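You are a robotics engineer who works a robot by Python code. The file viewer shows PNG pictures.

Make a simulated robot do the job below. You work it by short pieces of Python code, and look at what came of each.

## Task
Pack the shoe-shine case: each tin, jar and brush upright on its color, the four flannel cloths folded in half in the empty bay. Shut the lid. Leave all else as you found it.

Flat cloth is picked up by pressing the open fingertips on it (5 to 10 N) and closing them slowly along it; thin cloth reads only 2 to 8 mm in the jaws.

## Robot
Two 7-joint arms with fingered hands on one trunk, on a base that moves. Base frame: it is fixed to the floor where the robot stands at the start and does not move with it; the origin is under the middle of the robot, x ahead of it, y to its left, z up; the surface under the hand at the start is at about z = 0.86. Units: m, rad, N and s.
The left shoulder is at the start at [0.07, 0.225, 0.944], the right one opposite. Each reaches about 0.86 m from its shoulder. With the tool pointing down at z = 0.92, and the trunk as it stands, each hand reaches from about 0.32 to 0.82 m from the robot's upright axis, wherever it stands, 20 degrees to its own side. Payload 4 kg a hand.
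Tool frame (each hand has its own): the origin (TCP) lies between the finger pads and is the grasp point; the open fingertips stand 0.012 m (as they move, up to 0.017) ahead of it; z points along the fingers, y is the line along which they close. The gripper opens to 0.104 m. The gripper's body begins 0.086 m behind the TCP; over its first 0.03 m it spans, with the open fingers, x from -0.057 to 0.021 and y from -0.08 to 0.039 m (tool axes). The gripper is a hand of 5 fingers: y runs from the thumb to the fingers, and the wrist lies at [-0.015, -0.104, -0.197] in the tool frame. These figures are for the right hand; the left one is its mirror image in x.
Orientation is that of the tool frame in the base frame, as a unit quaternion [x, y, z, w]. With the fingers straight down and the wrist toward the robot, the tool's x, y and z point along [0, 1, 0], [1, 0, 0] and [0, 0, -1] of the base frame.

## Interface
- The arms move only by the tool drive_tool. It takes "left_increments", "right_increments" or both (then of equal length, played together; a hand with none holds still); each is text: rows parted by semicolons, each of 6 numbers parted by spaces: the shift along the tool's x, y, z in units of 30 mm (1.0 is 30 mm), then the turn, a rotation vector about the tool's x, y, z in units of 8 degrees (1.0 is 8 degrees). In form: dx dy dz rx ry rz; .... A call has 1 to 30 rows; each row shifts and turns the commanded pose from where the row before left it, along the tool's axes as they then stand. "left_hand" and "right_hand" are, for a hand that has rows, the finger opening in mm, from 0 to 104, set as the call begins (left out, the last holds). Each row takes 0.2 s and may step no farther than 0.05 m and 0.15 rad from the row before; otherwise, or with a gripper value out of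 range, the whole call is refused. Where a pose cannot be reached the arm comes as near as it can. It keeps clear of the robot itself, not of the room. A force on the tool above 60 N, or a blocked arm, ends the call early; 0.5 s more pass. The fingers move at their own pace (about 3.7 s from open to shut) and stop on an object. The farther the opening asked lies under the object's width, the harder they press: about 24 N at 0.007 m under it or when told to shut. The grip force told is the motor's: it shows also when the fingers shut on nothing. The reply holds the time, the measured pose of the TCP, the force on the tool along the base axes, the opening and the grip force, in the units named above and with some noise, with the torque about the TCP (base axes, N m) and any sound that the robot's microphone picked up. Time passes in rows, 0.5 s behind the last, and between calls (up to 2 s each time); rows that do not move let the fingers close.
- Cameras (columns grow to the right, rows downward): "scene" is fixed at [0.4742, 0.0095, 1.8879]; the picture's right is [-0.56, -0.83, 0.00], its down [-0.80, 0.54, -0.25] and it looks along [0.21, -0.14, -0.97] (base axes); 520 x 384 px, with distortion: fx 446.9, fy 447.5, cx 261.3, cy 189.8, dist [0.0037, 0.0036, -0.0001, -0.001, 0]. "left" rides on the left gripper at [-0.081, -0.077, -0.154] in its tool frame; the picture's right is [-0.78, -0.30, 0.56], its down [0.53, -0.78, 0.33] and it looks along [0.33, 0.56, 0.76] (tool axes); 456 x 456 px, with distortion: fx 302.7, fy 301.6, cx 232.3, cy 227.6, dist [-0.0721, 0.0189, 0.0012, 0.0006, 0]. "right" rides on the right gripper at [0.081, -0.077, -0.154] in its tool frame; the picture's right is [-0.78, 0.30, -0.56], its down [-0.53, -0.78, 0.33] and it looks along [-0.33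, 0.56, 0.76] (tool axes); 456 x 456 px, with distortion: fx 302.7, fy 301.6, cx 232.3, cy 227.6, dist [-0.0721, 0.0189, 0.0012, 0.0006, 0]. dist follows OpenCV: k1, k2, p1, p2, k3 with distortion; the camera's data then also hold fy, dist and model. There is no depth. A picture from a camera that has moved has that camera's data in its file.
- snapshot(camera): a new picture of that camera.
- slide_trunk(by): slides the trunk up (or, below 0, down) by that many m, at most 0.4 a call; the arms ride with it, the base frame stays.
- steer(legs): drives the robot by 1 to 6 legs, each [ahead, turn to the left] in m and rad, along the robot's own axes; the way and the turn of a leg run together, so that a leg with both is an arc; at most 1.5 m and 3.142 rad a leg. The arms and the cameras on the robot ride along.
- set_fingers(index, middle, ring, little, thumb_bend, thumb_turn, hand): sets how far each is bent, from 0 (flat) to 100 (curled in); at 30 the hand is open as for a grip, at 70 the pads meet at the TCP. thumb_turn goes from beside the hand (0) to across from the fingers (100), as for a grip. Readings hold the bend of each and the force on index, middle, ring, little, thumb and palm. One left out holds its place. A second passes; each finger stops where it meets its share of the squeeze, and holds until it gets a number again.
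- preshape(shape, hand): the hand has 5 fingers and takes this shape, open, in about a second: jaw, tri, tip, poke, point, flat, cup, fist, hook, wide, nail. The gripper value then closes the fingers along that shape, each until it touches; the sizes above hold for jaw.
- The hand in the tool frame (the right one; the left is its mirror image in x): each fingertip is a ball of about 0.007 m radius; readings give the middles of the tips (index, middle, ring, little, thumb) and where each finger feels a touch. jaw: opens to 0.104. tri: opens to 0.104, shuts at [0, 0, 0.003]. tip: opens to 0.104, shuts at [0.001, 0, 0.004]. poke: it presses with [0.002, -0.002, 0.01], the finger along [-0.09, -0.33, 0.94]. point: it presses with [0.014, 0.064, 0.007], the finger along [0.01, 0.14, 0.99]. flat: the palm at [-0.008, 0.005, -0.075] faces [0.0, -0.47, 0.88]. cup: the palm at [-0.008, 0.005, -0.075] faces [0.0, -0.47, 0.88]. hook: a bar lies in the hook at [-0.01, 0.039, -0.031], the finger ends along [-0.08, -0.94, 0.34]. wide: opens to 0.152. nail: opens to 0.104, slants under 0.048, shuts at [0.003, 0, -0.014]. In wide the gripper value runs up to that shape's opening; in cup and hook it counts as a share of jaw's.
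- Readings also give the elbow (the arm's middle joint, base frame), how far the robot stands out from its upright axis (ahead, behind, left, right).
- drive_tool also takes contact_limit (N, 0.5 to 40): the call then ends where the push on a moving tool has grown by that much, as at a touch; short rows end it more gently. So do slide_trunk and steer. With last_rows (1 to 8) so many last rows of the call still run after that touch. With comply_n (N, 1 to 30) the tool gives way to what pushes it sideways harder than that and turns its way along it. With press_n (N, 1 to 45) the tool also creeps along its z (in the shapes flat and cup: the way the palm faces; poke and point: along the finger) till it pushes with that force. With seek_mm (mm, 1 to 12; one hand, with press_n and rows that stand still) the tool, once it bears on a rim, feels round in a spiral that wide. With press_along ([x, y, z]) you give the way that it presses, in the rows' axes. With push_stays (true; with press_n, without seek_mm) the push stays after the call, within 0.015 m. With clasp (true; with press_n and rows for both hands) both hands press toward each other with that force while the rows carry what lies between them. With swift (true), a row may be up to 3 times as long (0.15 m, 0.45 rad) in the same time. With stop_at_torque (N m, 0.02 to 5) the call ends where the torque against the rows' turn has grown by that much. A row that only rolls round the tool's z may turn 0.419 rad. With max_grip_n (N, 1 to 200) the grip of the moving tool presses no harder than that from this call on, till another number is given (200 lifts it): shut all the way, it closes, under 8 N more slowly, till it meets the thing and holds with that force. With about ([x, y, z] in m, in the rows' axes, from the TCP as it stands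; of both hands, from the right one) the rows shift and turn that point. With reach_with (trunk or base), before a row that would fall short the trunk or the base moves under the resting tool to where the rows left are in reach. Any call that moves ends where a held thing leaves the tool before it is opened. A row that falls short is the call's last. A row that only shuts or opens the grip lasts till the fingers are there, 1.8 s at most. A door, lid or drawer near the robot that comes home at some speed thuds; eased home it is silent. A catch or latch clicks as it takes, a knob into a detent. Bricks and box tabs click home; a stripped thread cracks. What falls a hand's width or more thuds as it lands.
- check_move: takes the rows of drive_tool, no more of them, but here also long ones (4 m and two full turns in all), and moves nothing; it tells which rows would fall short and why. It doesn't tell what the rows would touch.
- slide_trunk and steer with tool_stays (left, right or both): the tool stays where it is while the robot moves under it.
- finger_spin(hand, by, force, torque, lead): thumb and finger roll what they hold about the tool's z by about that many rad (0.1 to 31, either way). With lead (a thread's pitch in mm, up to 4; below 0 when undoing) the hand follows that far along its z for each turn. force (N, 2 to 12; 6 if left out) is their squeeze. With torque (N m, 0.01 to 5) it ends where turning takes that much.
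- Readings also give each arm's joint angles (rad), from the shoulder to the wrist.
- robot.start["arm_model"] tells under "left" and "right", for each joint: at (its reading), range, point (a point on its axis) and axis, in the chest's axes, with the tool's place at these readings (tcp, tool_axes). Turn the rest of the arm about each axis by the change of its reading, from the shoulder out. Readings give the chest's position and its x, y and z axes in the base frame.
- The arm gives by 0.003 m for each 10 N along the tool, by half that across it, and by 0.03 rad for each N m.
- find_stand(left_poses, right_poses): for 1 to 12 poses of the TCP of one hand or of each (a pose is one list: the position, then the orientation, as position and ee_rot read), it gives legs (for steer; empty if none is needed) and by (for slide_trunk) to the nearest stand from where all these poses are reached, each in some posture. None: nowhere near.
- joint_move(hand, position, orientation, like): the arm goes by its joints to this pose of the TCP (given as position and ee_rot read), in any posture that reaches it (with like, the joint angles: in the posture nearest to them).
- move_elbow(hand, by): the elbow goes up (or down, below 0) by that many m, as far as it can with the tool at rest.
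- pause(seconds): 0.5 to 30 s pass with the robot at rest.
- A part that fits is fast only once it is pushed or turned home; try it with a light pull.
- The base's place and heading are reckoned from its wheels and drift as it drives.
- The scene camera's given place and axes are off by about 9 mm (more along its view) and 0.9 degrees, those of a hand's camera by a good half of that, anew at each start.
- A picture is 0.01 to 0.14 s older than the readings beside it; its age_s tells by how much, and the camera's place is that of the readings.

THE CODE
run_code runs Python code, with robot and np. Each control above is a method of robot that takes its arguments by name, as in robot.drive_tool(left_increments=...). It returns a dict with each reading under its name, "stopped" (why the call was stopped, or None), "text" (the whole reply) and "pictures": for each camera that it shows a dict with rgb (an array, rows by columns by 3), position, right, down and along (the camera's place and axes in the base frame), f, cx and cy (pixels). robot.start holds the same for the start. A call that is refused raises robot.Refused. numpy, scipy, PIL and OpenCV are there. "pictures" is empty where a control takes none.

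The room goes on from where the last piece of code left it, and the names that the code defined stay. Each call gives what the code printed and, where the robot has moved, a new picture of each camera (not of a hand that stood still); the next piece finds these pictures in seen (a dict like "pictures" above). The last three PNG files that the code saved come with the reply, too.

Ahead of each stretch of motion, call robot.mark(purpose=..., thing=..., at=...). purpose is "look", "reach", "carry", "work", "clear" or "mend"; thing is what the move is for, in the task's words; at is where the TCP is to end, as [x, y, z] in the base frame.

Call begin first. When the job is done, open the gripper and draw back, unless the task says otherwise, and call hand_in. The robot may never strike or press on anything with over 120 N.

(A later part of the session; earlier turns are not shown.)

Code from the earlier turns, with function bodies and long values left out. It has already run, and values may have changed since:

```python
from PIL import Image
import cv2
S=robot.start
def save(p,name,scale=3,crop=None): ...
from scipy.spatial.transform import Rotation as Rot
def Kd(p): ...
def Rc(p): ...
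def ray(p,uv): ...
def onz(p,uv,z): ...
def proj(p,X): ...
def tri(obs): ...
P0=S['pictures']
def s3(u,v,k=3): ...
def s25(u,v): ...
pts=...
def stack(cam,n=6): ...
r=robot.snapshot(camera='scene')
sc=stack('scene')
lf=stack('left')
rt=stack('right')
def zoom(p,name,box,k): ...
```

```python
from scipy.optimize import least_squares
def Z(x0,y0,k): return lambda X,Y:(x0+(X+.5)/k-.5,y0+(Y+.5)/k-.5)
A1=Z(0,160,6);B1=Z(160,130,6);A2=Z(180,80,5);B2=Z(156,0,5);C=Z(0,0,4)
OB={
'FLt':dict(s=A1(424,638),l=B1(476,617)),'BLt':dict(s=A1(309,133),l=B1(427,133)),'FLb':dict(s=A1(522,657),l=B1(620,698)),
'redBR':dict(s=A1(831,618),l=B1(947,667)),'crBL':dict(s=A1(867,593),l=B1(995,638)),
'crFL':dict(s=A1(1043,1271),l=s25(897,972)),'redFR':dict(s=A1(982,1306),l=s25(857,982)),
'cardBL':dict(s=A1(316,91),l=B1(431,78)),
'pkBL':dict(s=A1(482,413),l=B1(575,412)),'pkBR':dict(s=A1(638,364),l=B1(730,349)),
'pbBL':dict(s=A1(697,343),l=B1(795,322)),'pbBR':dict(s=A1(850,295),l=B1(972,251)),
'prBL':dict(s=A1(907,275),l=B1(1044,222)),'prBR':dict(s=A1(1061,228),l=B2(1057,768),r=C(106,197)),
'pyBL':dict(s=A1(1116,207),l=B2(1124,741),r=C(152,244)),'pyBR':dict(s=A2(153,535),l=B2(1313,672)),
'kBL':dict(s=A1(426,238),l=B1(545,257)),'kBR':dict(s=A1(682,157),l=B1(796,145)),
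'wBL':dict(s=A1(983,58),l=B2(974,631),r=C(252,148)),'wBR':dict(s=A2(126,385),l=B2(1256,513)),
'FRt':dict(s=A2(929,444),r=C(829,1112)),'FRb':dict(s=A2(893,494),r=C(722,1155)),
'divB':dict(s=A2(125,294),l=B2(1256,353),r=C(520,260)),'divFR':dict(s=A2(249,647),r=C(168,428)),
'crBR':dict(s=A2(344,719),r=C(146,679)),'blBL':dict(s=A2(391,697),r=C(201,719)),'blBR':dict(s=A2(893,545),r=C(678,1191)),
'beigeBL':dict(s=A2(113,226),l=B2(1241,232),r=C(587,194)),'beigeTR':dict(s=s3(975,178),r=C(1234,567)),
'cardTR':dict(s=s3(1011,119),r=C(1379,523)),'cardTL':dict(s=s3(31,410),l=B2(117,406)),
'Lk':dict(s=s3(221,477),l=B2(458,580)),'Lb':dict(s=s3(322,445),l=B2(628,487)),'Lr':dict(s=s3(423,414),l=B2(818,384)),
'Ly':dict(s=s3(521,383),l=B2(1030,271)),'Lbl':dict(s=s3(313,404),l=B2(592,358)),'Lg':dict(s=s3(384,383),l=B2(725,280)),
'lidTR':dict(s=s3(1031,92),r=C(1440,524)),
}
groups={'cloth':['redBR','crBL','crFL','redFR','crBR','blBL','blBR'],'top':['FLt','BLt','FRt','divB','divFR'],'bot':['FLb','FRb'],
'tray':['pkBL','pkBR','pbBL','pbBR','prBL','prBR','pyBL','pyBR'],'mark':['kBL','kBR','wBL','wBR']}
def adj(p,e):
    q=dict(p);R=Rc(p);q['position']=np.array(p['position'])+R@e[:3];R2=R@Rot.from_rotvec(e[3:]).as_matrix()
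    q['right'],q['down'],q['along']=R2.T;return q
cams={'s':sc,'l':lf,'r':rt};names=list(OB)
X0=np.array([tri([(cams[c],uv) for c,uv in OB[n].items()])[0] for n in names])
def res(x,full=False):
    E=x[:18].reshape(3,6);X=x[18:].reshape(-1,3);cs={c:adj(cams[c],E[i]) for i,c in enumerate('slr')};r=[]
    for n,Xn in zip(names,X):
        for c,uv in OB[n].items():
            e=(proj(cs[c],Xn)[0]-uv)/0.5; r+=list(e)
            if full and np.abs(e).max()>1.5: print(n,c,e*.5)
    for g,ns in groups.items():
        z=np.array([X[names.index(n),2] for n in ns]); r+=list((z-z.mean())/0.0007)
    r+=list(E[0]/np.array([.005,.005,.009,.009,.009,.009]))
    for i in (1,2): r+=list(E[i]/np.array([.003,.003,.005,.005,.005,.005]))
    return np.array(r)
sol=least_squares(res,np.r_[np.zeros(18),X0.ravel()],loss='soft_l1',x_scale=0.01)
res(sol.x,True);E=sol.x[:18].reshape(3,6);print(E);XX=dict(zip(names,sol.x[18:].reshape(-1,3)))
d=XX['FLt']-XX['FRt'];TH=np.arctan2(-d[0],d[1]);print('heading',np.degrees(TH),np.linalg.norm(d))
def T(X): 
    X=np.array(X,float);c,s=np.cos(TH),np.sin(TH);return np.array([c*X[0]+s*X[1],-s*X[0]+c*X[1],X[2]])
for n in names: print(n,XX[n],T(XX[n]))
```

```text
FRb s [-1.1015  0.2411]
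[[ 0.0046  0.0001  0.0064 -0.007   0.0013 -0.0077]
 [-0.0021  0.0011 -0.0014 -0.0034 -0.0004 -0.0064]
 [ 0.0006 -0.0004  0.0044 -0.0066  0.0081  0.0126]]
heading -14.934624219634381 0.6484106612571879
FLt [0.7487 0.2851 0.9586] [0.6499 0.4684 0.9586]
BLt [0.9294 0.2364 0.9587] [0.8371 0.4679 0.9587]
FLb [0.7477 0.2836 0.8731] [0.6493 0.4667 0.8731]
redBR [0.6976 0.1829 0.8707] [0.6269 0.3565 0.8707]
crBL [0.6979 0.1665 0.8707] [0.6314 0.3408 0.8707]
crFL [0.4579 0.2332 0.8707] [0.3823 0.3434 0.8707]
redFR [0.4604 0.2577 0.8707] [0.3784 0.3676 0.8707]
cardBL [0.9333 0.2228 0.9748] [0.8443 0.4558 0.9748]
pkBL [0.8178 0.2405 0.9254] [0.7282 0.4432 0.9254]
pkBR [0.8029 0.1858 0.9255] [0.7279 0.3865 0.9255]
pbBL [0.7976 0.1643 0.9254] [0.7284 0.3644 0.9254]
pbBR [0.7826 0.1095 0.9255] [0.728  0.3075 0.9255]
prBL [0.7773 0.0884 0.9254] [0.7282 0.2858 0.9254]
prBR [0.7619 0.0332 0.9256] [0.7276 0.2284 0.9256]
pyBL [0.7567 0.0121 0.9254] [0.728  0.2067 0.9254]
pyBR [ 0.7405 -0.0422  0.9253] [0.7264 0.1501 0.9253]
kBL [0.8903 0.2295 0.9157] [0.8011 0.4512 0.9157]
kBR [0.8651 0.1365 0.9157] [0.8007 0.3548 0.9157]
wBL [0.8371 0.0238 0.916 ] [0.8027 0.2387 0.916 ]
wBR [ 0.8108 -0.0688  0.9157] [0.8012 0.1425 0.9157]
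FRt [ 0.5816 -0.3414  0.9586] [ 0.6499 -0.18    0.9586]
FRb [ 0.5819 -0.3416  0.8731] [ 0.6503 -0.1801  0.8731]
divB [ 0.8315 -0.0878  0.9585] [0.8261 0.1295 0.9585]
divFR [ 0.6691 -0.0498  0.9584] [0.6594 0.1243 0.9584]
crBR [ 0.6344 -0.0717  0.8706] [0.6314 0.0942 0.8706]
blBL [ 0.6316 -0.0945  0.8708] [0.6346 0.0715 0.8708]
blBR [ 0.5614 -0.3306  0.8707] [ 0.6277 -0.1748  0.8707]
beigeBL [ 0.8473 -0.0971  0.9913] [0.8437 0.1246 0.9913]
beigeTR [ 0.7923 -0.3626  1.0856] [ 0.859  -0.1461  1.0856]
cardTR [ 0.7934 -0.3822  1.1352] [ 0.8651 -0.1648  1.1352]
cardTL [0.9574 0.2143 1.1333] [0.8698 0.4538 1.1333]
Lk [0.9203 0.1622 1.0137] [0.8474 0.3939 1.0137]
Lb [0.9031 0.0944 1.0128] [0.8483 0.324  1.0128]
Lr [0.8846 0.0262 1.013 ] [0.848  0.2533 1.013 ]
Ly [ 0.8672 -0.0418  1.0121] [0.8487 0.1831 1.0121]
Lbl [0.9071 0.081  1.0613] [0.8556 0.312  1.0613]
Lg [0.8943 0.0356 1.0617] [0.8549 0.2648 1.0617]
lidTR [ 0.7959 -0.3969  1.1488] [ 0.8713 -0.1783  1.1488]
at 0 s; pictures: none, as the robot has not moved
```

```python
scA=adj(sc,E[0]);lfA=adj(lf,E[1]);rtA=adj(rt,E[2])
def Ti(U):
    U=np.array(U,float);c,s=np.cos(TH),np.sin(TH);return np.stack([c*U[...,0]-s*U[...,1],s*U[...,0]+c*U[...,1],U[...,2]],-1)
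def topview(p,z,ur,vr,res=0.001,name=None,grid=0.05,toW=None):
    toW=toW or Ti
    us=np.arange(ur[1],ur[0],-res);vs=np.arange(vr[1],vr[0],-res)
    V,U=np.meshgrid(vs,us);W=toW(np.stack([U,V,np.full_like(U,z)],-1)).reshape(-1,3)
    K,d=Kd(p);Xc=(W-p['position'])@Rc(p);zz=np.maximum(Xc[:,2],1e-3);x=Xc[:,0]/zz;y=Xc[:,1]/zz;r2=x*x+y*y
    f=1+d[0]*r2+d[1]*r2*r2;xd=x*f+2*d[2]*x*y+d[3]*(r2+2*x*x);yd=y*f+d[2]*(r2+2*y*y)+2*d[3]*x*y
    mx=(K[0,0]*xd+K[0,2]);my=(K[1,1]*yd+K[1,2]);mx[r2>2.5]=-10
    im=cv2.remap(np.clip(np.asarray(p['rgb'],float),0,255).astype(np.uint8),mx.reshape(U.shape).astype(np.float32),my.reshape(U.shape).astype(np.float32),cv2.INTER_CUBIC)
    raw=im.copy()
    if grid:
        ov=im.copy()
        for u in np.arange(np.ceil(ur[0]/grid)*grid,ur[1],grid):
            Y=int(round((ur[1]-u)/res));cv2.line(ov,(0,Y),(im.shape[1],Y),(255,255,255),1)
        for v in np.arange(np.ceil(vr[0]/grid)*grid,vr[1],grid):
            X=int(round((vr[1]-v)/res));cv2.line(ov,(X,0),(X,im.shape[0]),(255,255,255),1)
        im=cv2.addWeighted(im,.7,ov,.3,0)
        for u in np.arange(np.ceil(ur[0]/grid)*grid,ur[1],grid):
            Y=int(round((ur[1]-u)/res));cv2.putText(im,'%.2f'%u,(2,Y-2),0,.4,(0,255,255),1)
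        for v in np.arange(np.ceil(vr[0]/grid)*grid,vr[1],grid):
            X=int(round((vr[1]-v)/res));cv2.putText(im,'%.2f'%v,(X+1,12),0,.4,(0,255,255),1)
    if name: Image.fromarray(im).save(name)
    return raw
topview(scA,0.87,(0.2,1.1),(-0.35,0.95),0.001,'a.png')
topview(lfA,0.87,(0.2,1.1),(-0.1,1.2),0.001,'b.png')
```

```text
at 0 s; pictures: a.png, b.png
```

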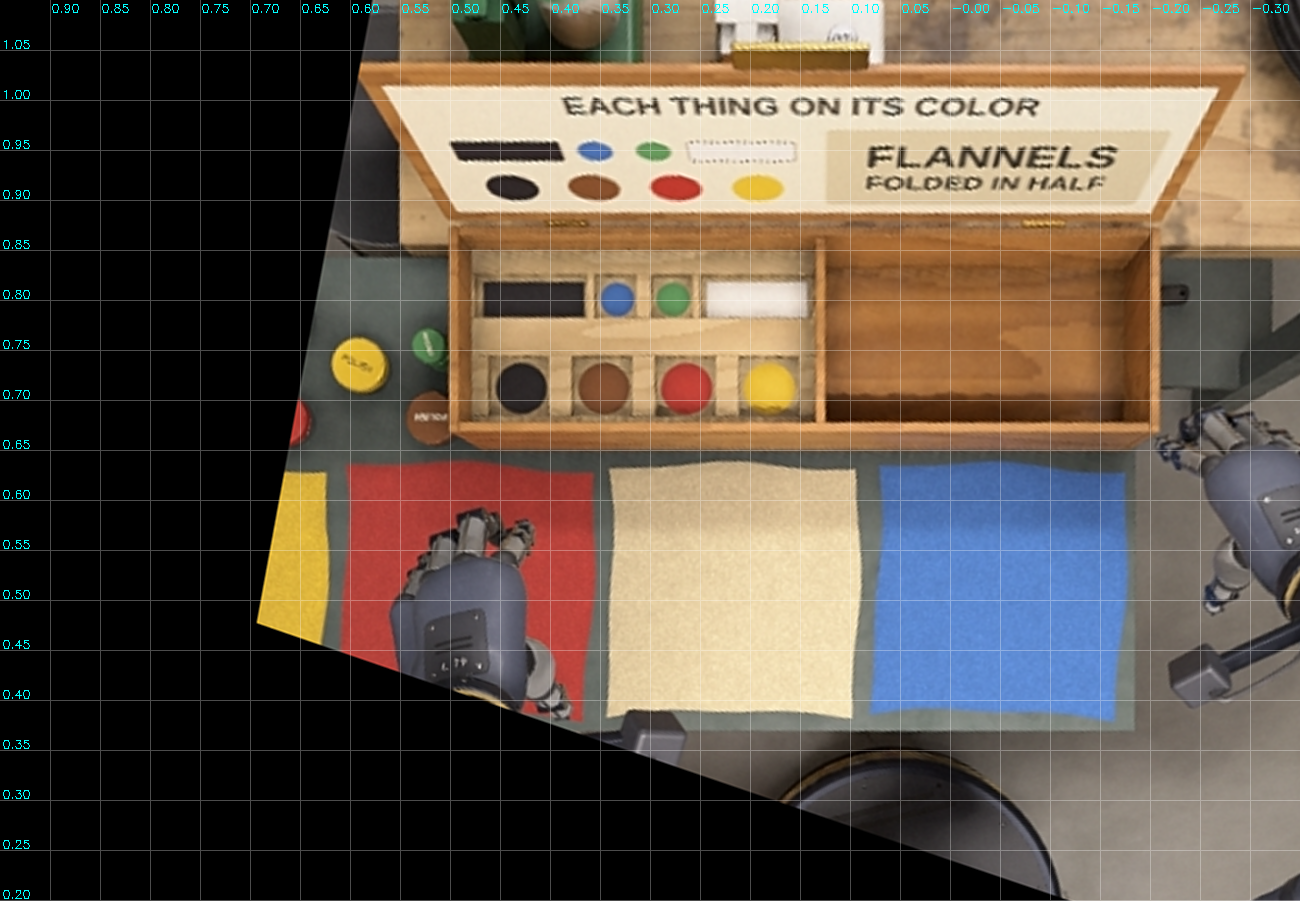

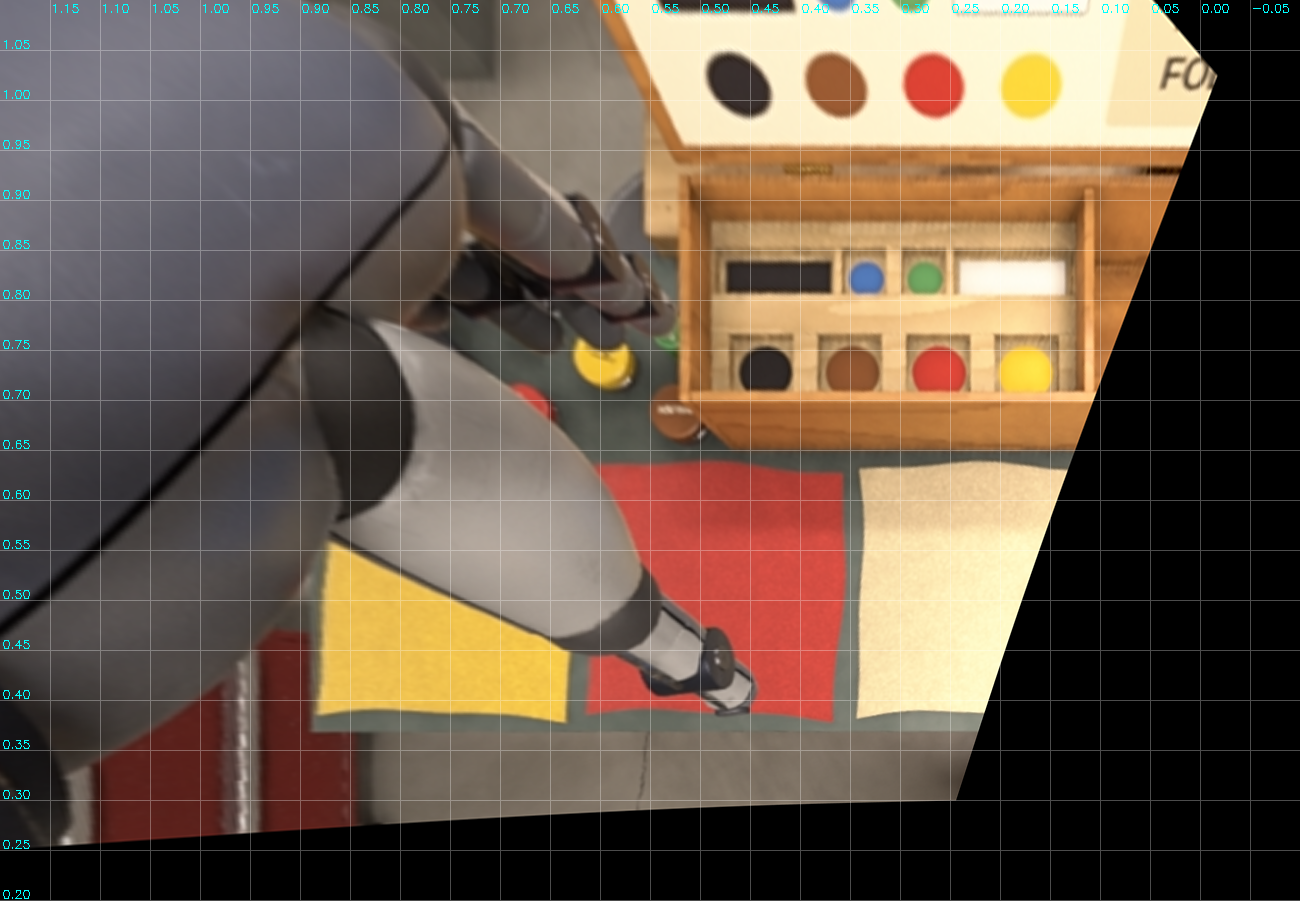

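```python
AM=S['arm_model']
def fk(side,q):
    m=AM[side];R=np.eye(3);t=np.zeros(3);pts=[]
    for i in range(7):
        a=np.array(m['axis'][i]);a=a/np.linalg.norm(a);p=np.array(m['point'][i])
        pts.append(R@p+t)
        Ri=Rot.from_rotvec(a*(q[i]-m['at'][i])).as_matrix()
        t=R@(p-Ri@p)+t;R=R@Ri
    return R@np.array(m['tcp'])+t,R@np.array(m['tool_axes']).T,np.array(pts)
R0=np.array([[0,1,0],[1,0,0],[0,0,-1.]]).T
def Rz(a): return Rot.from_euler('z',a,degrees=True).as_matrix()
def Ry(a): return Rot.from_euler('y',a,degrees=True).as_matrix()
def Rx(a): return Rot.from_euler('x',a,degrees=True).as_matrix()
def ori(yaw=0,tilt=0,roll=0):
    # table frame: yaw left +, tilt>0 fingers point forward, roll>0 fingers point to the left
    return Rz(yaw)@Ry(-tilt)@Rx(roll)@R0
def ik(side,base,zs,p,R,n=12,seed=0,q0=None):
    Rb=Rz(base[2]);pc=Rb.T@(np.array(p)-[base[0],base[1],zs]);Rc_=Rb.T@R
    rg=np.array(AM[side]['range']);lo,hi=rg[:,0]+.03,rg[:,1]-.03;mid=rg.mean(1);hw=(rg[:,1]-rg[:,0])/2
    def f(q):
        a,b,_=fk(side,q);return np.r_[(a-pc)*100,Rot.from_matrix(b@Rc_.T).as_rotvec()*30,0.05*((q-mid)/hw)**3]
    rs=np.random.RandomState(seed);out=[]
    for i in range(n):
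        qq=np.clip(q0 if (q0 is not None and i==0) else rs.uniform(lo,hi),lo+1e-3,hi-1e-3)
        s=least_squares(f,qq,bounds=(lo,hi),max_nfev=60)
        e=np.linalg.norm(s.fun[:6])
        out.append((round(e,2),round(float(np.min(np.minimum(s.x-rg[:,0],rg[:,1]-s.x))),2),s.x,Rb@fk(side,s.x)[2][3]+[base[0],base[1],zs]))
    out.sort(key=lambda o:(o[0]>0.05,-o[1] if o[0]<=0.05 else o[0]));return out
def poseW(U,R): return list(Ti(U))+list(Rot.from_matrix(Rz(np.degrees(TH))@R).as_quat())
L=[poseW([0.80,0.84,0.89],ori(0)),poseW([0.68,0.52,0.89],ori(0)),poseW([0.786,0.19,0.93],ori(0,10)),poseW([0.70,0.415,0.93],ori(-70)),poseW([0.70,0.18,0.93],ori(-70))]
print(robot.find_stand(left_poses=L))
print(robot.find_stand(left_poses=[poseW([0.80,0.06,0.98],ori(0,15)),poseW([0.51,0.30,0.88],ori(0))],right_poses=[poseW([0.80,-0.11,0.98],ori(0,15)),poseW([0.51,0.13,0.88],ori(0))]))
for side in ('left','right'):
    print(fk(side,S[side+'_joint angles']))
```

```text
{'stopped': None, 'text': 'legs: [[0.0, 1.19], [0.4039, 0.0], [0.0, -2.238]]\nby: 0.1', 'legs': [[0.0, 1.19], [0.4039, 0.0], [0.0, -2.238]], 'by': 0.1, 'pictures': {}}
{'stopped': None, 'text': 'legs: [[0.0, -0.785], [0.1061, 0.0], [0.0, 0.524]]\nby: 0.1', 'legs': [[0.0, -0.785], [0.1061, 0.0], [0.0, 0.524]], 'by': 0.1, 'pictures': {}}
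(array([0.536 , 0.1858, 0.2833]), array([[-0.002 ,  1.    , -0.0018],
       [ 1.    ,  0.002 ,  0.    ],
       [ 0.    , -0.0018, -1.    ]]), array([[0.0698, 0.1551, 0.0001],
       [0.0698, 0.2251, 0.0001],
       [0.1161, 0.2579, 0.0812],
       [0.2328, 0.3169, 0.2726],
       [0.2971, 0.2913, 0.3464],
       [0.4318, 0.2006, 0.4808],
       [0.4648, 0.2007, 0.4368]]))
(array([ 0.4912, -0.2697,  0.2208]), array([[ 0.0004,  1.    , -0.0013],
       [ 1.    , -0.0004,  0.0006],
       [ 0.0006, -0.0013, -1.    ]]), array([[ 0.0698, -0.1549,  0.0001],
       [ 0.0698, -0.2249,  0.0001],
       [ 0.1095, -0.2927,  0.0604],
       [ 0.2116, -0.4362,  0.2112],
       [ 0.2715, -0.3992,  0.2838],
       [ 0.3869, -0.2848,  0.4181],
       [ 0.42  , -0.2848,  0.3742]]))
at 0 s; pictures: scene
```

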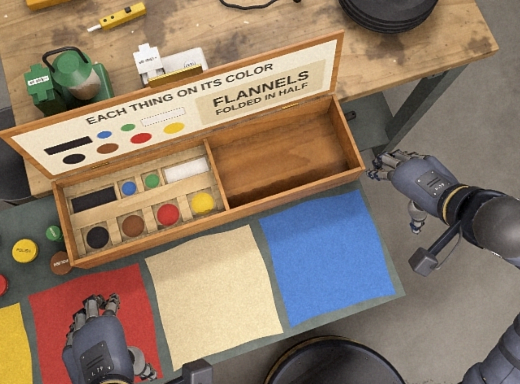

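```python
def rod(a,t):
    K=np.array([[0,-a[2],a[1]],[a[2],0,-a[0]],[-a[1],a[0],0]]);return np.eye(3)+np.sin(t)*K+(1-np.cos(t))*K@K
MM={}
for side in AM:
    m=AM[side];ax=np.array(m['axis']);ax/=np.linalg.norm(ax,axis=1)[:,None]
    MM[side]=(ax,np.array(m['point']),np.array(m['at']),np.array(m['tcp']),Rot.from_matrix(np.array(m['tool_axes']).T).as_matrix(),np.array(m['range']))
def fkJ(side,q):
    ax,pt,at,tcp,Rt,rg=MM[side];R=np.eye(3);t=np.zeros(3);P=np.zeros((7,3));A=np.zeros((7,3))
    for i in range(7):
        P[i]=R@pt[i]+t;A[i]=R@ax[i];Ri=rod(ax[i],q[i]-at[i]);t=R@(pt[i]-Ri@pt[i])+t;R=R@Ri
    p=R@tcp+t;J=np.vstack([np.cross(A,p-P).T,A.T*0.3]);return p,R@Rt,P,J
def ik1(side,pc,Rw,q,it=60,null=0.15):
    rg=MM[side][5];lo,hi=rg[:,0]+.02,rg[:,1]-.02;mid=rg.mean(1);hw=(rg[:,1]-rg[:,0])/2;q=np.array(q,float)
    for k in range(it):
        p,R,P,J=fkJ(side,q);e=np.r_[pc-p,0.3*Rot.from_matrix(Rw@R.T).as_rotvec()]
        n=np.linalg.norm(e)
        if n>0.08: e=e*0.08/n
        g=-((q-mid)/hw)**5*(null if k<it-8 else 0)
        free=np.ones(7,bool)
        for _ in range(3):
            Jf=J*free;Ji=Jf.T@np.linalg.inv(Jf@Jf.T+2e-4*np.eye(6));dq=Ji@e+(np.eye(7)-Ji@Jf)@(g*free)
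            bad=((q+dq<lo)&(dq<0)&(q<=lo+1e-6))|((q+dq>hi)&(dq>0)&(q>=hi-1e-6))
            if not (bad&free).any(): break
            free&=~bad
        q=np.clip(q+dq*free,lo,hi)
    p,R,P,J=fkJ(side,q);e=np.r_[pc-p,0.3*Rot.from_matrix(Rw@R.T).as_rotvec()]
    return np.linalg.norm(e),q,P
def reach(side,base,zs,p,R,q0):
    Rb=Rz(base[2]);b=np.array([base[0],base[1],zs]);e,q,P=ik1(side,Rb.T@(np.array(p)-b),Rb.T@R,q0)
    rg=MM[side][5];mg=np.minimum(q-rg[:,0],rg[:,1]-q)
    return e,mg.min(),int(mg.argmin())+1,Rb@P[3]+b,q
qL=np.array(S['left_joint angles']);qR=np.array(S['right_joint angles']);qRn=np.array([2.559,.754,-1.68,1.33,1.785,-1.752,.585])
TL={'farL':([0.80,0.84,0.885],ori(0)),'farL90':([0.80,0.75,0.885],ori(-70)),'brown':([0.68,0.52,0.885],ori(0)),'wbrush':([0.786,0.19,0.93],ori(0,10)),'kpock':([0.70,0.415,0.93],ori(-80)),'ypock':([0.70,0.18,0.93],ori(-80)),'bay':([0.80,0.06,0.98],ori(-8,15))}
for base in [(0.085,0.38,-15),(0.085,0.38,-30),(0.085,0.33,-20),(0.085,0.45,-30)]:
  for zs in (0.944,1.05):
    print(base,zs,[ (k,)+tuple(np.round(reach('left',base,zs,p,R,qL)[:3],3)) for k,(p,R) in TL.items()].__repr__().replace('np.float64',''))
    for q0 in (qR,qRn): print('   right bay',reach('right',base,zs,[0.80,-0.11,0.98],ori(8,15),q0)[:4])
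```

```text
(0.085, 0.38, -15) 0.944 [('farL', (0.0), (0.724), (6.0)), ('farL90', (0.003), (0.091), (4.0)), ('brown', (0.0), (0.493), (6.0)), ('wbrush', (0.0), (0.389), (2.0)), ('kpock', (0.0), (0.575), (6.0)), ('ypock', (0.0), (0.536), (2.0)), ('bay', (0.104), (0.02), (4.0))]
   right bay (np.float64(0.04600402535917125), np.float64(0.020000000000000018), 1, array([ 0.3011, -0.0864,  1.0586]))
   right bay (np.float64(0.10129131257501561), np.float64(0.020000000000000004), 4, array([0.3849, 0.0387, 1.0606]))
(0.085, 0.38, -15) 1.05 [('farL', (0.0), (0.98), (6.0)), ('farL90', (0.0), (0.408), (6.0)), ('brown', (0.0), (0.471), (4.0)), ('wbrush', (0.0), (0.448), (2.0)), ('kpock', (0.0), (0.76), (6.0)), ('ypock', (0.0), (0.616), (2.0)), ('bay', (0.02), (0.02), (2.0))]
   right bay (np.float64(0.03935854711570304), np.float64(0.020000000000000018), 1, array([ 0.3011, -0.0894,  1.1583]))
   right bay (np.float64(7.015050898795388e-10), np.float64(0.3583414817192136), 4, array([ 0.3664, -0.0407,  1.0798]))
(0.085, 0.38, -30) 0.944 [('farL', (0.0), (0.612), (6.0)), ('farL90', (0.0), (0.218), (6.0)), ('brown', (0.0), (0.332), (6.0)), ('wbrush', (0.0), (0.492), (6.0)), ('kpock', (0.0), (0.56), (6.0)), ('ypock', (0.0), (0.684), (6.0)), ('bay', (0.0), (0.37), (2.0))]
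   right bay (np.float64(0.15283394090969385), np.float64(0.020000000000000018), 1, array([ 0.173 , -0.1262,  1.0592]))
   right bay (np.float64(0.29317537719668707), np.float64(0.020000000000000004), 4, array([0.3367, 0.1053, 1.0669]))
(0.085, 0.38, -30) 1.05 [('farL', (0.0), (0.811), (2.0)), ('farL90', (0.0), (0.471), (6.0)), ('brown', (0.0), (0.287), (4.0)), ('wbrush', (0.0), (0.546), (6.0)), ('kpock', (0.0), (0.783), (4.0)), ('ypock', (0.0), (0.863), (6.0)), ('bay', (0.0), (0.491), (2.0))]
   right bay (np.float64(0.15280977593502137), np.float64(0.020000000000000018), 1, array([ 0.1729, -0.1278,  1.1614]))
   right bay (np.float64(0.08750301199019317), np.float64(0.6024412634207436), 2, array([ 0.2923, -0.0546,  1.0406]))
(0.085, 0.33, -20) 0.944 [('farL', (0.0), (0.694), (6.0)), ('farL90', (0.022), (0.142), (6.0)), ('brown', (0.0), (0.452), (6.0)), ('wbrush', (0.0), (0.559), (6.0)), ('kpock', (0.0), (0.539), (6.0)), ('ypock', (0.0), (0.662), (6.0)), ('bay', (0.0), (0.231), (2.0))]
   right bay (np.float64(0.07715402451247795), np.float64(0.020000000000000018), 1, array([ 0.2595, -0.1531,  1.0596]))
   right bay (np.float64(0.019361036115473306), np.float64(0.15843537932455776), 4, array([ 0.3635, -0.0319,  1.0403]))
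(0.085, 0.33, -20) 1.05 [('farL', (0.0), (0.981), (6.0)), ('farL90', (0.004), (0.091), (4.0)), ('brown', (0.0), (0.399), (4.0)), ('wbrush', (0.0), (0.612), (6.0)), ('kpock', (0.0), (0.749), (6.0)), ('ypock', (0.0), (0.834), (6.0)), ('bay', (0.0), (0.36), (2.0))]
   right bay (np.float64(0.07330524640162209), np.float64(0.020000000000000018), 1, array([ 0.2597, -0.1552,  1.1606]))
   right bay (np.float64(5.5032783806926074e-11), np.float64(0.4119918960123806), 4, array([ 0.3564, -0.0743,  1.0787]))
(0.085, 0.45, -30) 0.944 [('farL', (0.0), (0.607), (6.0)), ('farL90', (0.0), (0.348), (6.0)), ('brown', (0.0), (0.326), (6.0)), ('wbrush', (0.0), (0.517), (6.0)), ('kpock', (0.0), (0.616), (6.0)), ('ypock', (0.0), (0.693), (6.0)), ('bay', (0.036), (0.033), (4.0))]
   right bay (np.float64(0.1586939638526945), np.float64(0.020000000000000018), 1, array([ 0.173 , -0.0566,  1.0582]))
   right bay (np.float64(0.36674978789352136), np.float64(0.020000000000000004), 4, array([0.3317, 0.1648, 1.0746]))
(0.085, 0.45, -30) 1.05 [('farL', (0.0), (0.828), (2.0)), ('farL90', (0.0), (0.613), (6.0)), ('brown', (0.0), (0.318), (4.0)), ('wbrush', (0.0), (0.571), (6.0)), ('kpock', (0.0), (0.82), (4.0)), ('ypock', (0.0), (0.858), (2.0)), ('bay', (0.032), (0.02), (4.0))]
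   right bay (np.float64(0.15846811286626905), np.float64(0.020000000000000018), 1, array([ 0.1728, -0.0583,  1.1603]))
   right bay (np.float64(0.18703274525313793), np.float64(0.28720751147584983), 4, array([0.3245, 0.0685, 1.0862]))
at 0 s; pictures: none, as the robot has not moved
```

```python
def show(r,keys=None):
    print('stopped:',r['stopped'],'t',r.get('clock'))
    for s in (keys or ('left','right')):
        print(s,'pos',np.round(T(r[s+'_position']),4),'F',r[s+'_ft_force'],'w',r[s+'_gripper_width'],'g',r[s+'_grasp_force'],'ff',r[s+'_finger forces'],'q',r[s+'_joint angles'],'elb',np.round(T(r[s+'_elbow']),3))
    b=r['robot x, y, heading'];print('base',np.round(T([b[0],b[1],0])[:2],4),round(np.degrees(b[2]-TH),2),'chest z',r['chest position'][2])
    for l in r['text'].split('\n'):
        if any(w in l.lower() for w in ('sound','heard','short','click','thud')): print('>>',l)
robot.mark(purpose='reach',thing='tins, jars and brushes',at=[0.70,0.11,1.35])
r=robot.slide_trunk(by=0.12);show(r)
r=robot.steer(legs=[[0,1.058]]);show(r);print(r['text'])
V1={c:stack(c,4) for c in ('left','right','scene')};r1=r
```

```text
stopped: None t 2.0
left pos [0.4702 0.318  1.3464] F [0.0, 0.9, 0.3] w 0.1037 g 0.1 ff [0.0, 0.1, 0.0, 0.0, 0.0, 0.1] q [2.623, 0.34, -1.899, 0.829, 1.974, -1.7, 0.452] elb [0.143 0.367 1.336]
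right pos [ 0.5454 -0.134   1.2835] F [1.6, -0.2, -0.4] w 0.1037 g 0.1 ff [0.0, 0.1, 0.1, 0.0, 0.0, 0.0] q [-0.585, 2.388, 1.463, 1.333, 1.784, -1.751, 0.585] elb [ 0.317 -0.368  1.274]
base [-0.0015 -0.0008] 14.93 chest z 1.0636
stopped: None t 5.4
left pos [-0.0392  0.5661  1.3471] F [-0.9, 1.0, 1.4] w 0.1037 g 0.2 ff [0.1, 0.0, 0.1, 0.0, 0.0, 0.0] q [2.621, 0.34, -1.895, 0.826, 1.972, -1.702, 0.45] elb [-0.245  0.308  1.336]
right pos [0.3892 0.4035 1.2849] F [0.6, 1.9, -0.9] w 0.1037 g 0.0 ff [0.0, 0.1, 0.0, 0.1, 0.0, 0.1] q [-0.581, 2.388, 1.461, 1.33, 1.785, -1.752, 0.583] elb [0.477 0.09  1.275]
base [-0.002   0.0013] 74.92 chest z 1.0636
clock: 5.4
left_position: [0.108, 0.5571, 1.3471]
left_ee_rot: [0.259, 0.966, -0.001, 0.0]
left_ft_force: [-0.9, 1.0, 1.4]
left_moment: [-0.17, 0.09, -0.12]
left_gripper_width: 0.1037
left_grasp_force: 0.2
left_shape: jaw
left_bend: [30.0, 30.0, 30.0, 30.0, 30.0, 97.0]
left_finger forces: [0.1, 0.0, 0.1, 0.0, 0.0, 0.0]
left_fingertips: [[-0.0062, 0.0577, 0.0041], [0.0104, 0.0587, 0.0036], [0.028, 0.0604, 0.0], [0.0432, 0.057, -0.0192], [0.0001, -0.0586, 0.0022]]
left_joint angles: [2.621, 0.34, -1.895, 0.826, 1.972, -1.702, 0.45]
left_elbow: [-0.157, 0.361, 1.336]
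right_position: [0.4801, 0.2896, 1.2849]
right_ee_rot: [0.26, 0.966, -0.001, 0.0]
right_ft_force: [0.6, 1.9, -0.9]
right_moment: [-0.13, -0.07, 0.0]
right_gripper_width: 0.1037
right_grasp_force: 0.0
right_shape: jaw
right_bend: [30.0, 30.0, 30.0, 30.0, 30.0, 97.0]
right_finger forces: [0.0, 0.1, 0.0, 0.1, 0.0, 0.1]
right_fingertips: [[0.0061, 0.0581, 0.0029], [-0.0114, 0.0595, 0.0046], [-0.0284, 0.0587, 0.0006], [-0.0432, 0.0567, -0.0194], [0.0, -0.0583, 0.0021]]
right_joint angles: [-0.581, 2.388, 1.461, 1.33, 1.785, -1.752, 0.583]
right_elbow: [0.484, -0.036, 1.275]
trunk travel left (down, up): [-0.559, 0.381]
robot x, y, heading: [-0.0016, 0.0018, 1.047]
stands out: [0.61, 0.27, 0.39, 0.51]
chest position: [-0.0001, 0.0002, 1.0636]
chest axes: [[0.5019, 0.8649, -0.0001], [-0.8649, 0.5019, -0.0002], [-0.0001, 0.0002, 1.0]]
at 5 s; pictures: scene, right, left
```

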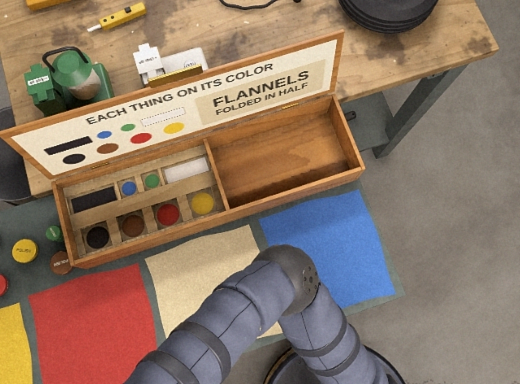

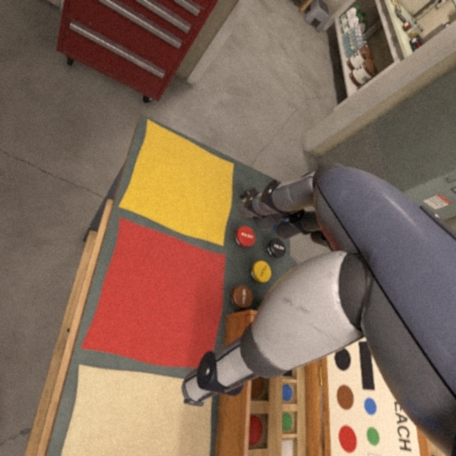

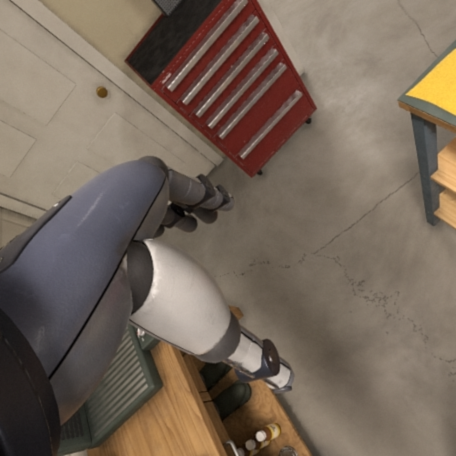

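```python
zoom(V1['right'],'a.png',(0,80,330,456),4)
zoom(V1['left'],'b.png',(0,0,456,456),3)
```

```text
at 5 s; pictures: a.png, b.png
```

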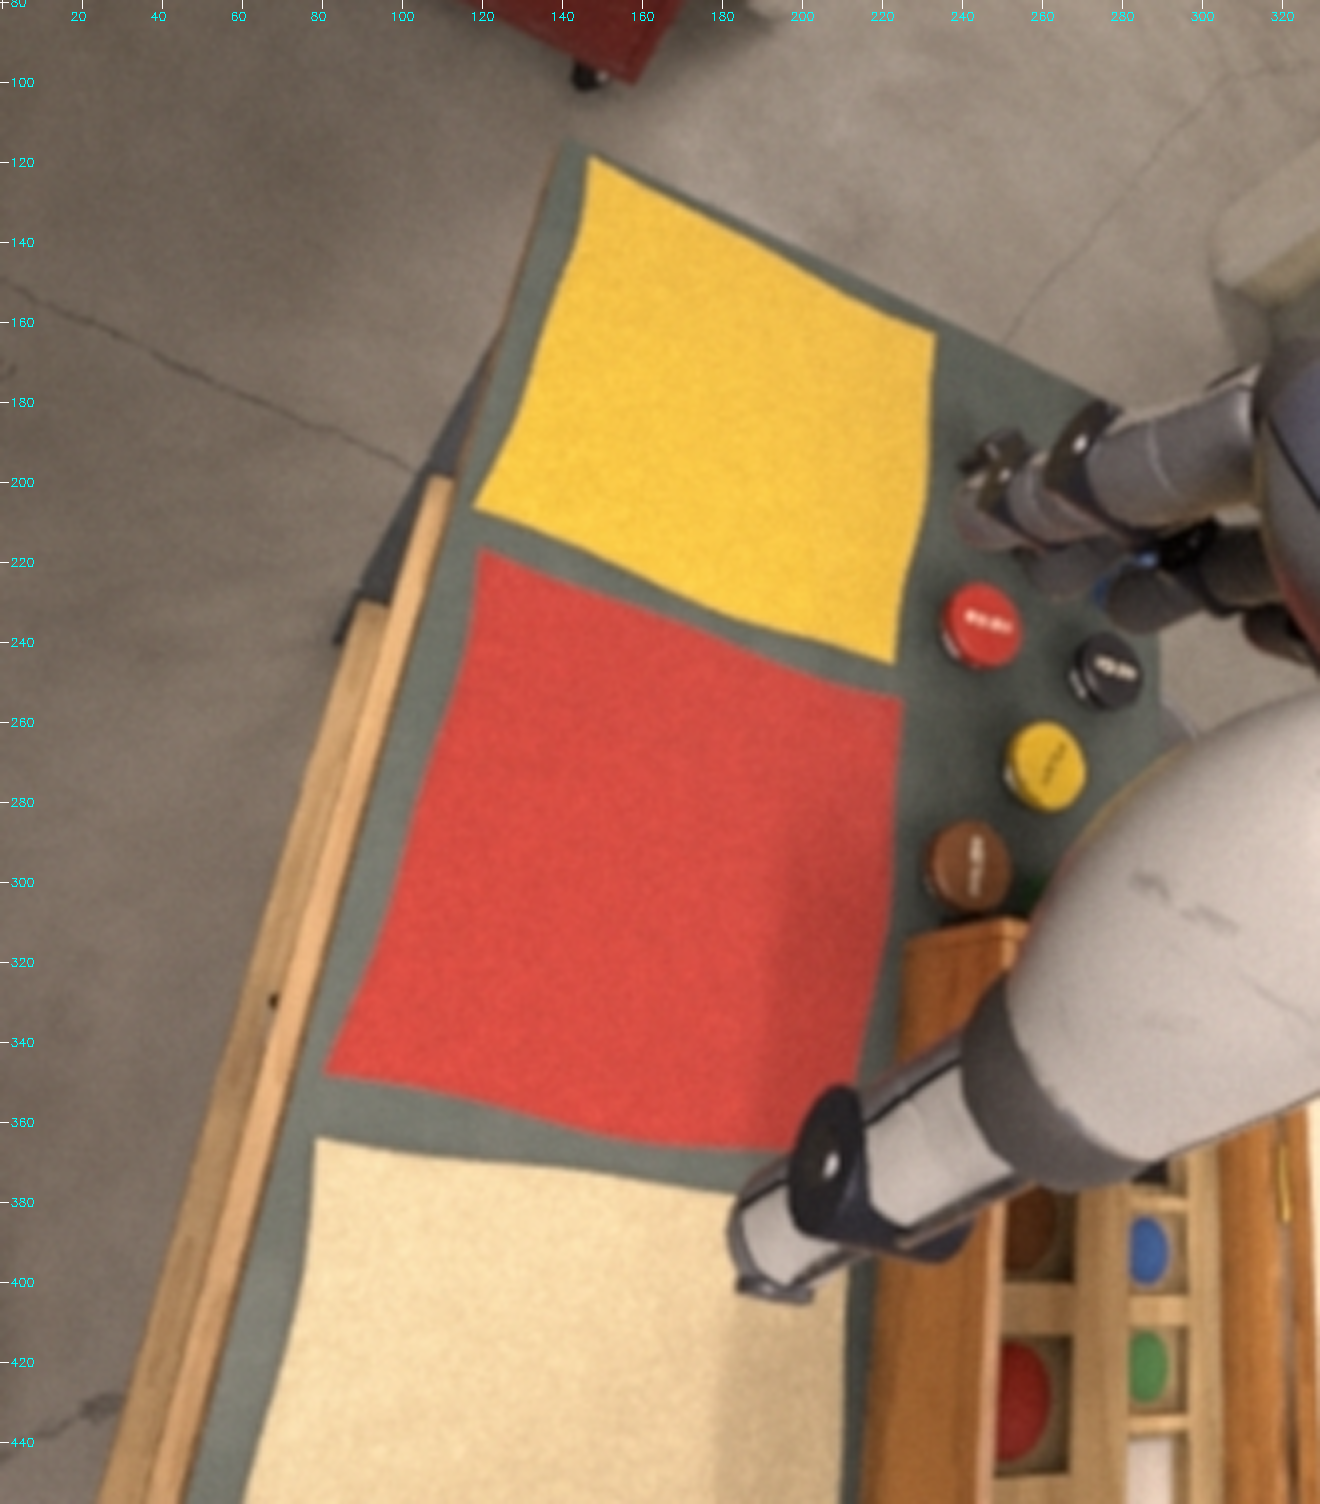

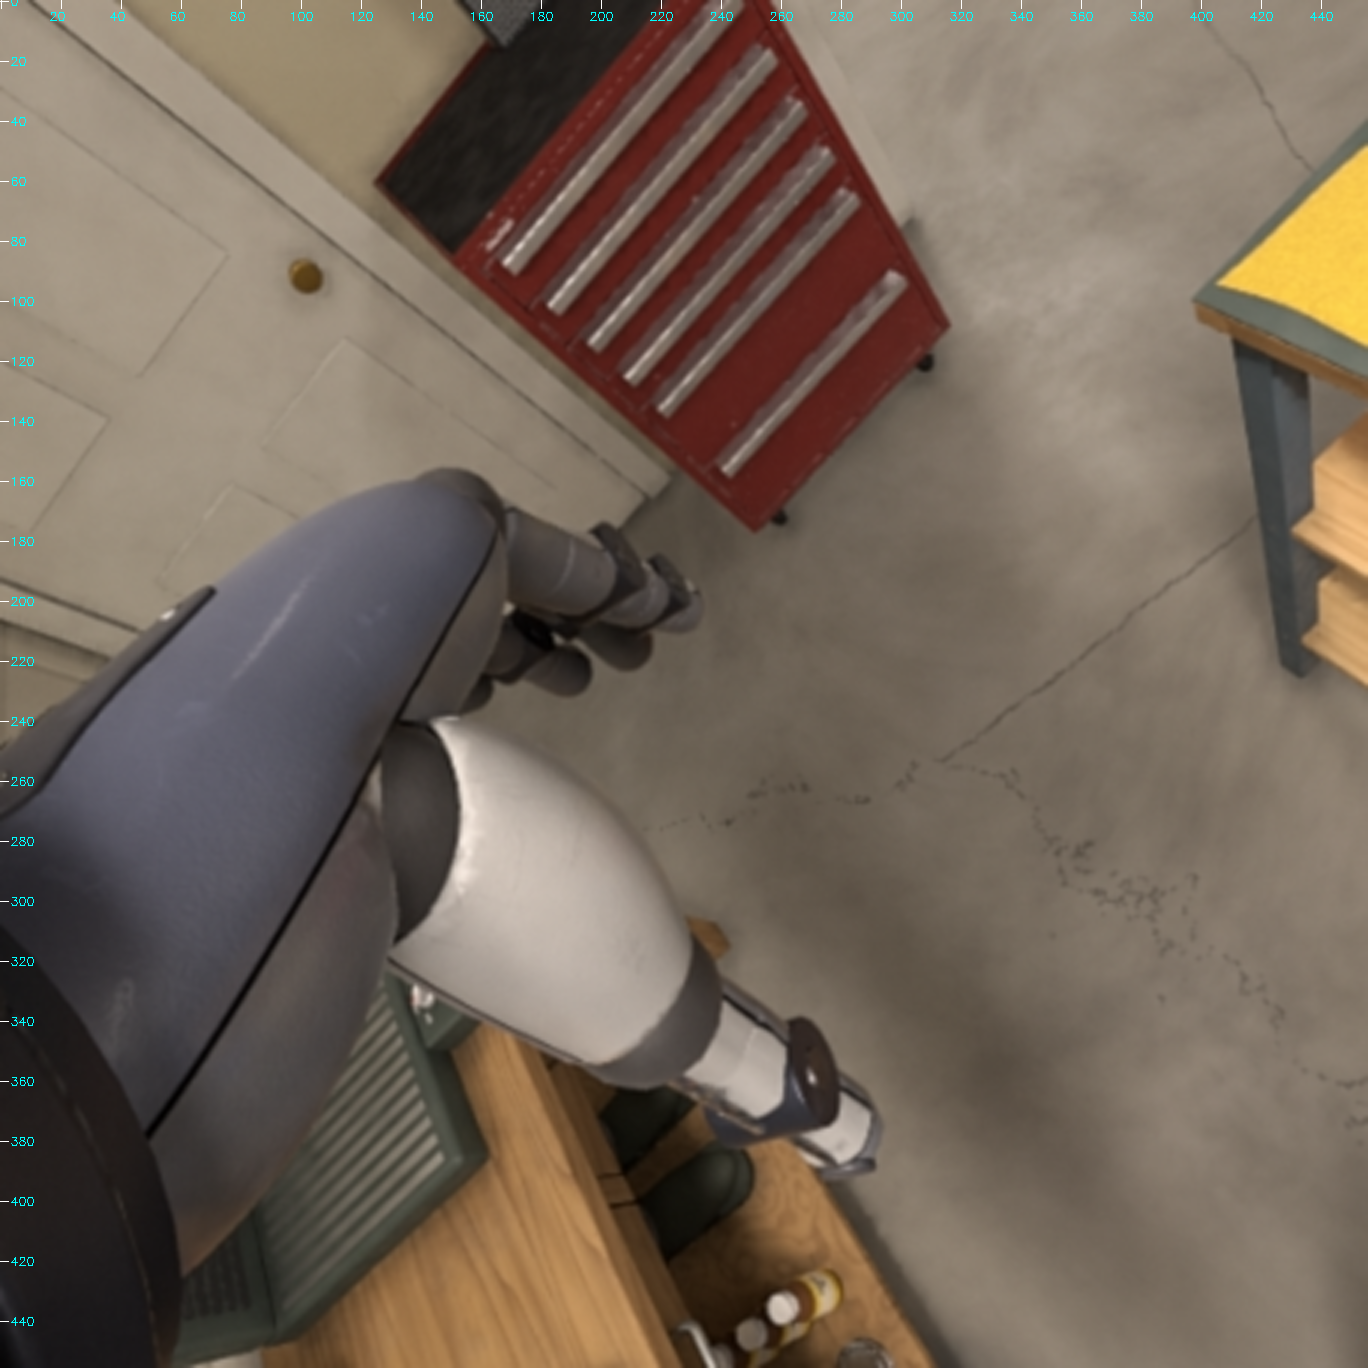

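```python
a=adj(V1['right'],E[2]);b=adj(V1['left'],E[1]);ZA=Z(0,80,4);ZB=Z(0,0,3)
for n,o in {'shelf1':[(a,ZA(429,476)),(b,ZB(1294,527))],'shelf2':[(a,ZA(357,601)),(b,ZB(1303,637))],'leg':[(a,ZA(337,645)),(b,ZB(1283,668))],'corner':[(a,ZA(565,140)),(b,ZB(1192,298))],'yFL':[(a,ZA(590,154)),(b,ZB(1215,284))],
 'yFR':[(a,ZA(472,508)),(lfA,s25(511,1002))],'yBR':[(a,ZA(895,664)),(scA,A1(118,854))],'rBL':[(a,ZA(904,699)),(scA,A1(167,819))],'rFR':[(a,ZA(324,1073)),(scA,A1(982,1306))],'cFL':[(a,ZA(315,1138)),(scA,A1(1043,1271))],
 'ytin':[(a,ZA(1049,765)),(scA,A1(145,545))],'btin':[(a,ZA(971,864)),(scA,A1(372,618))]}.items():
    X,e=tri(o);print(n,T(X),e)
for uv in [(935,1366),(820,1170),(730,945)]: print('bench foot',T(onz(b,ZB(*uv),0.0)),T(onz(b,ZB(*uv),0.15)))
for uv in [(680,1366),(520,1040)]: print('bench top',T(onz(b,ZB(*uv),0.85)))
```

```text
shelf1 [0.3902 0.8406 0.5073] [0.0022, 0.0022]
shelf2 [0.3902 0.8417 0.1956] [0.0022, 0.0022]
leg [ 0.4084  0.899  -0.0857] [0.0116, 0.0116]
corner [0.3697 0.8949 0.8672] [0.0007, 0.0007]
yFL [0.384  0.8854 0.874 ] [0.0005, 0.0005]
yFR [0.3765 0.6457 0.8567] [0.0008, 0.0008]
yBR [0.6287 0.628  0.8661] [0.0025, 0.0025]
rBL [0.6347 0.6066 0.8698] [0.0023, 0.0023]
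rFR [0.3774 0.3732 0.8489] [0.0011, 0.0011]
cFL [0.3809 0.3486 0.8488] [0.0, 0.0]
ytin [0.7317 0.5867 0.8851] [0.0015, 0.0015]
btin [0.6797 0.5157 0.882 ] [0.0024, 0.0024]
bench foot [-0.6956  0.4785  0.    ] [-0.6244  0.4777  0.15  ]
bench foot [-0.6883  0.7893  0.    ] [-0.6178  0.7575  0.15  ]
bench foot [-0.605   1.1964  0.    ] [-0.5428  1.124   0.15  ]
bench top [-0.4686  0.5671  0.85  ]
bench top [-0.4813  0.8625  0.85  ]
at 5 s; pictures: none, as the robot has not moved
```

```python
r=robot.steer(legs=[[0.338,0],[0,-1.655]]);show(r);print(r['stands out'])
V2={c:stack(c,4) for c in ('left','right','scene')};r2=r
```

```text
stopped: None t 11.6
left pos [0.6547 0.3591 1.3466] F [0.3, 0.4, 0.6] w 0.1037 g 0.0 ff [0.1, 0.1, 0.1, 0.1, 0.0, 0.1] q [2.62, 0.34, -1.894, 0.827, 1.97, -1.702, 0.452] elb [0.398 0.567 1.336]
right pos [ 0.4888 -0.0677  1.285 ] F [1.3, 0.5, -0.8] w 0.1037 g 0.0 ff [0.0, 0.1, 0.0, 0.0, 0.0, 0.1] q [-0.581, 2.389, 1.459, 1.328, 1.785, -1.752, 0.583] elb [ 0.174 -0.152  1.275]
base [0.0845 0.3237] -15.6 chest z 1.0636
[0.61, 0.27, 0.39, 0.51]
at 12 s; pictures: scene, right, left
```

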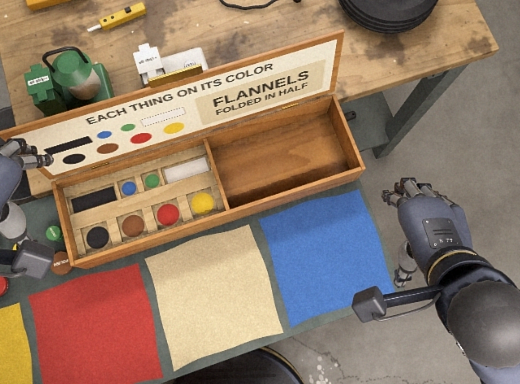

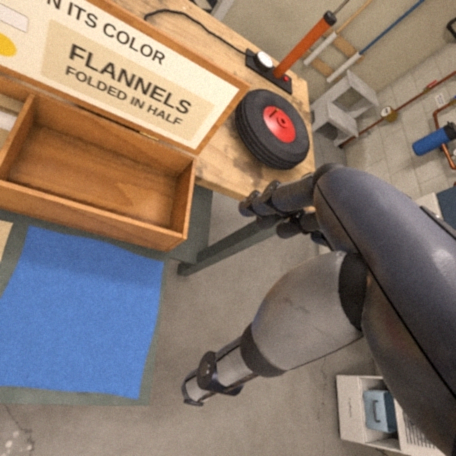

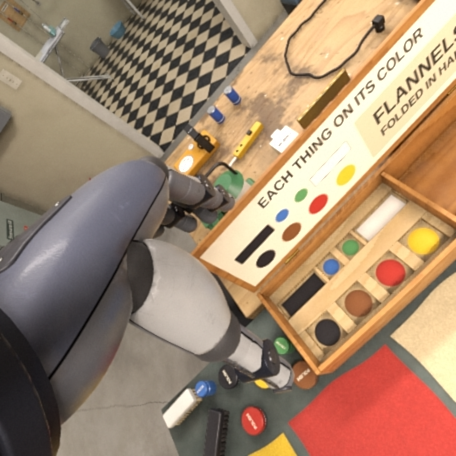

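```python
zoom(V2['left'],'a.png',(150,300,350,456),7)
zoom(V2['left'],'b.png',(236,150,456,400),6)
zoom(V2['right'],'c.png',(0,40,280,420),4)
print(proj(adj(V2['left'],E[1]),[XX[n] for n in ('FLt','BLt','redBR','divB')]))
print(proj(adj(V2['right'],E[2]),[XX[n] for n in ('FRt','blBL','blBR','divB')]))
```

```text
[[319.27   371.2204]
 [259.3611 290.1575]
 [388.1197 341.0434]
 [387.5857 169.7326]]
[[188.3285 244.1491]
 [ 31.572  228.0576]
 [165.3939 266.128 ]
 [ 37.057   98.193 ]]
at 12 s; pictures: a.png, b.png, c.png
```

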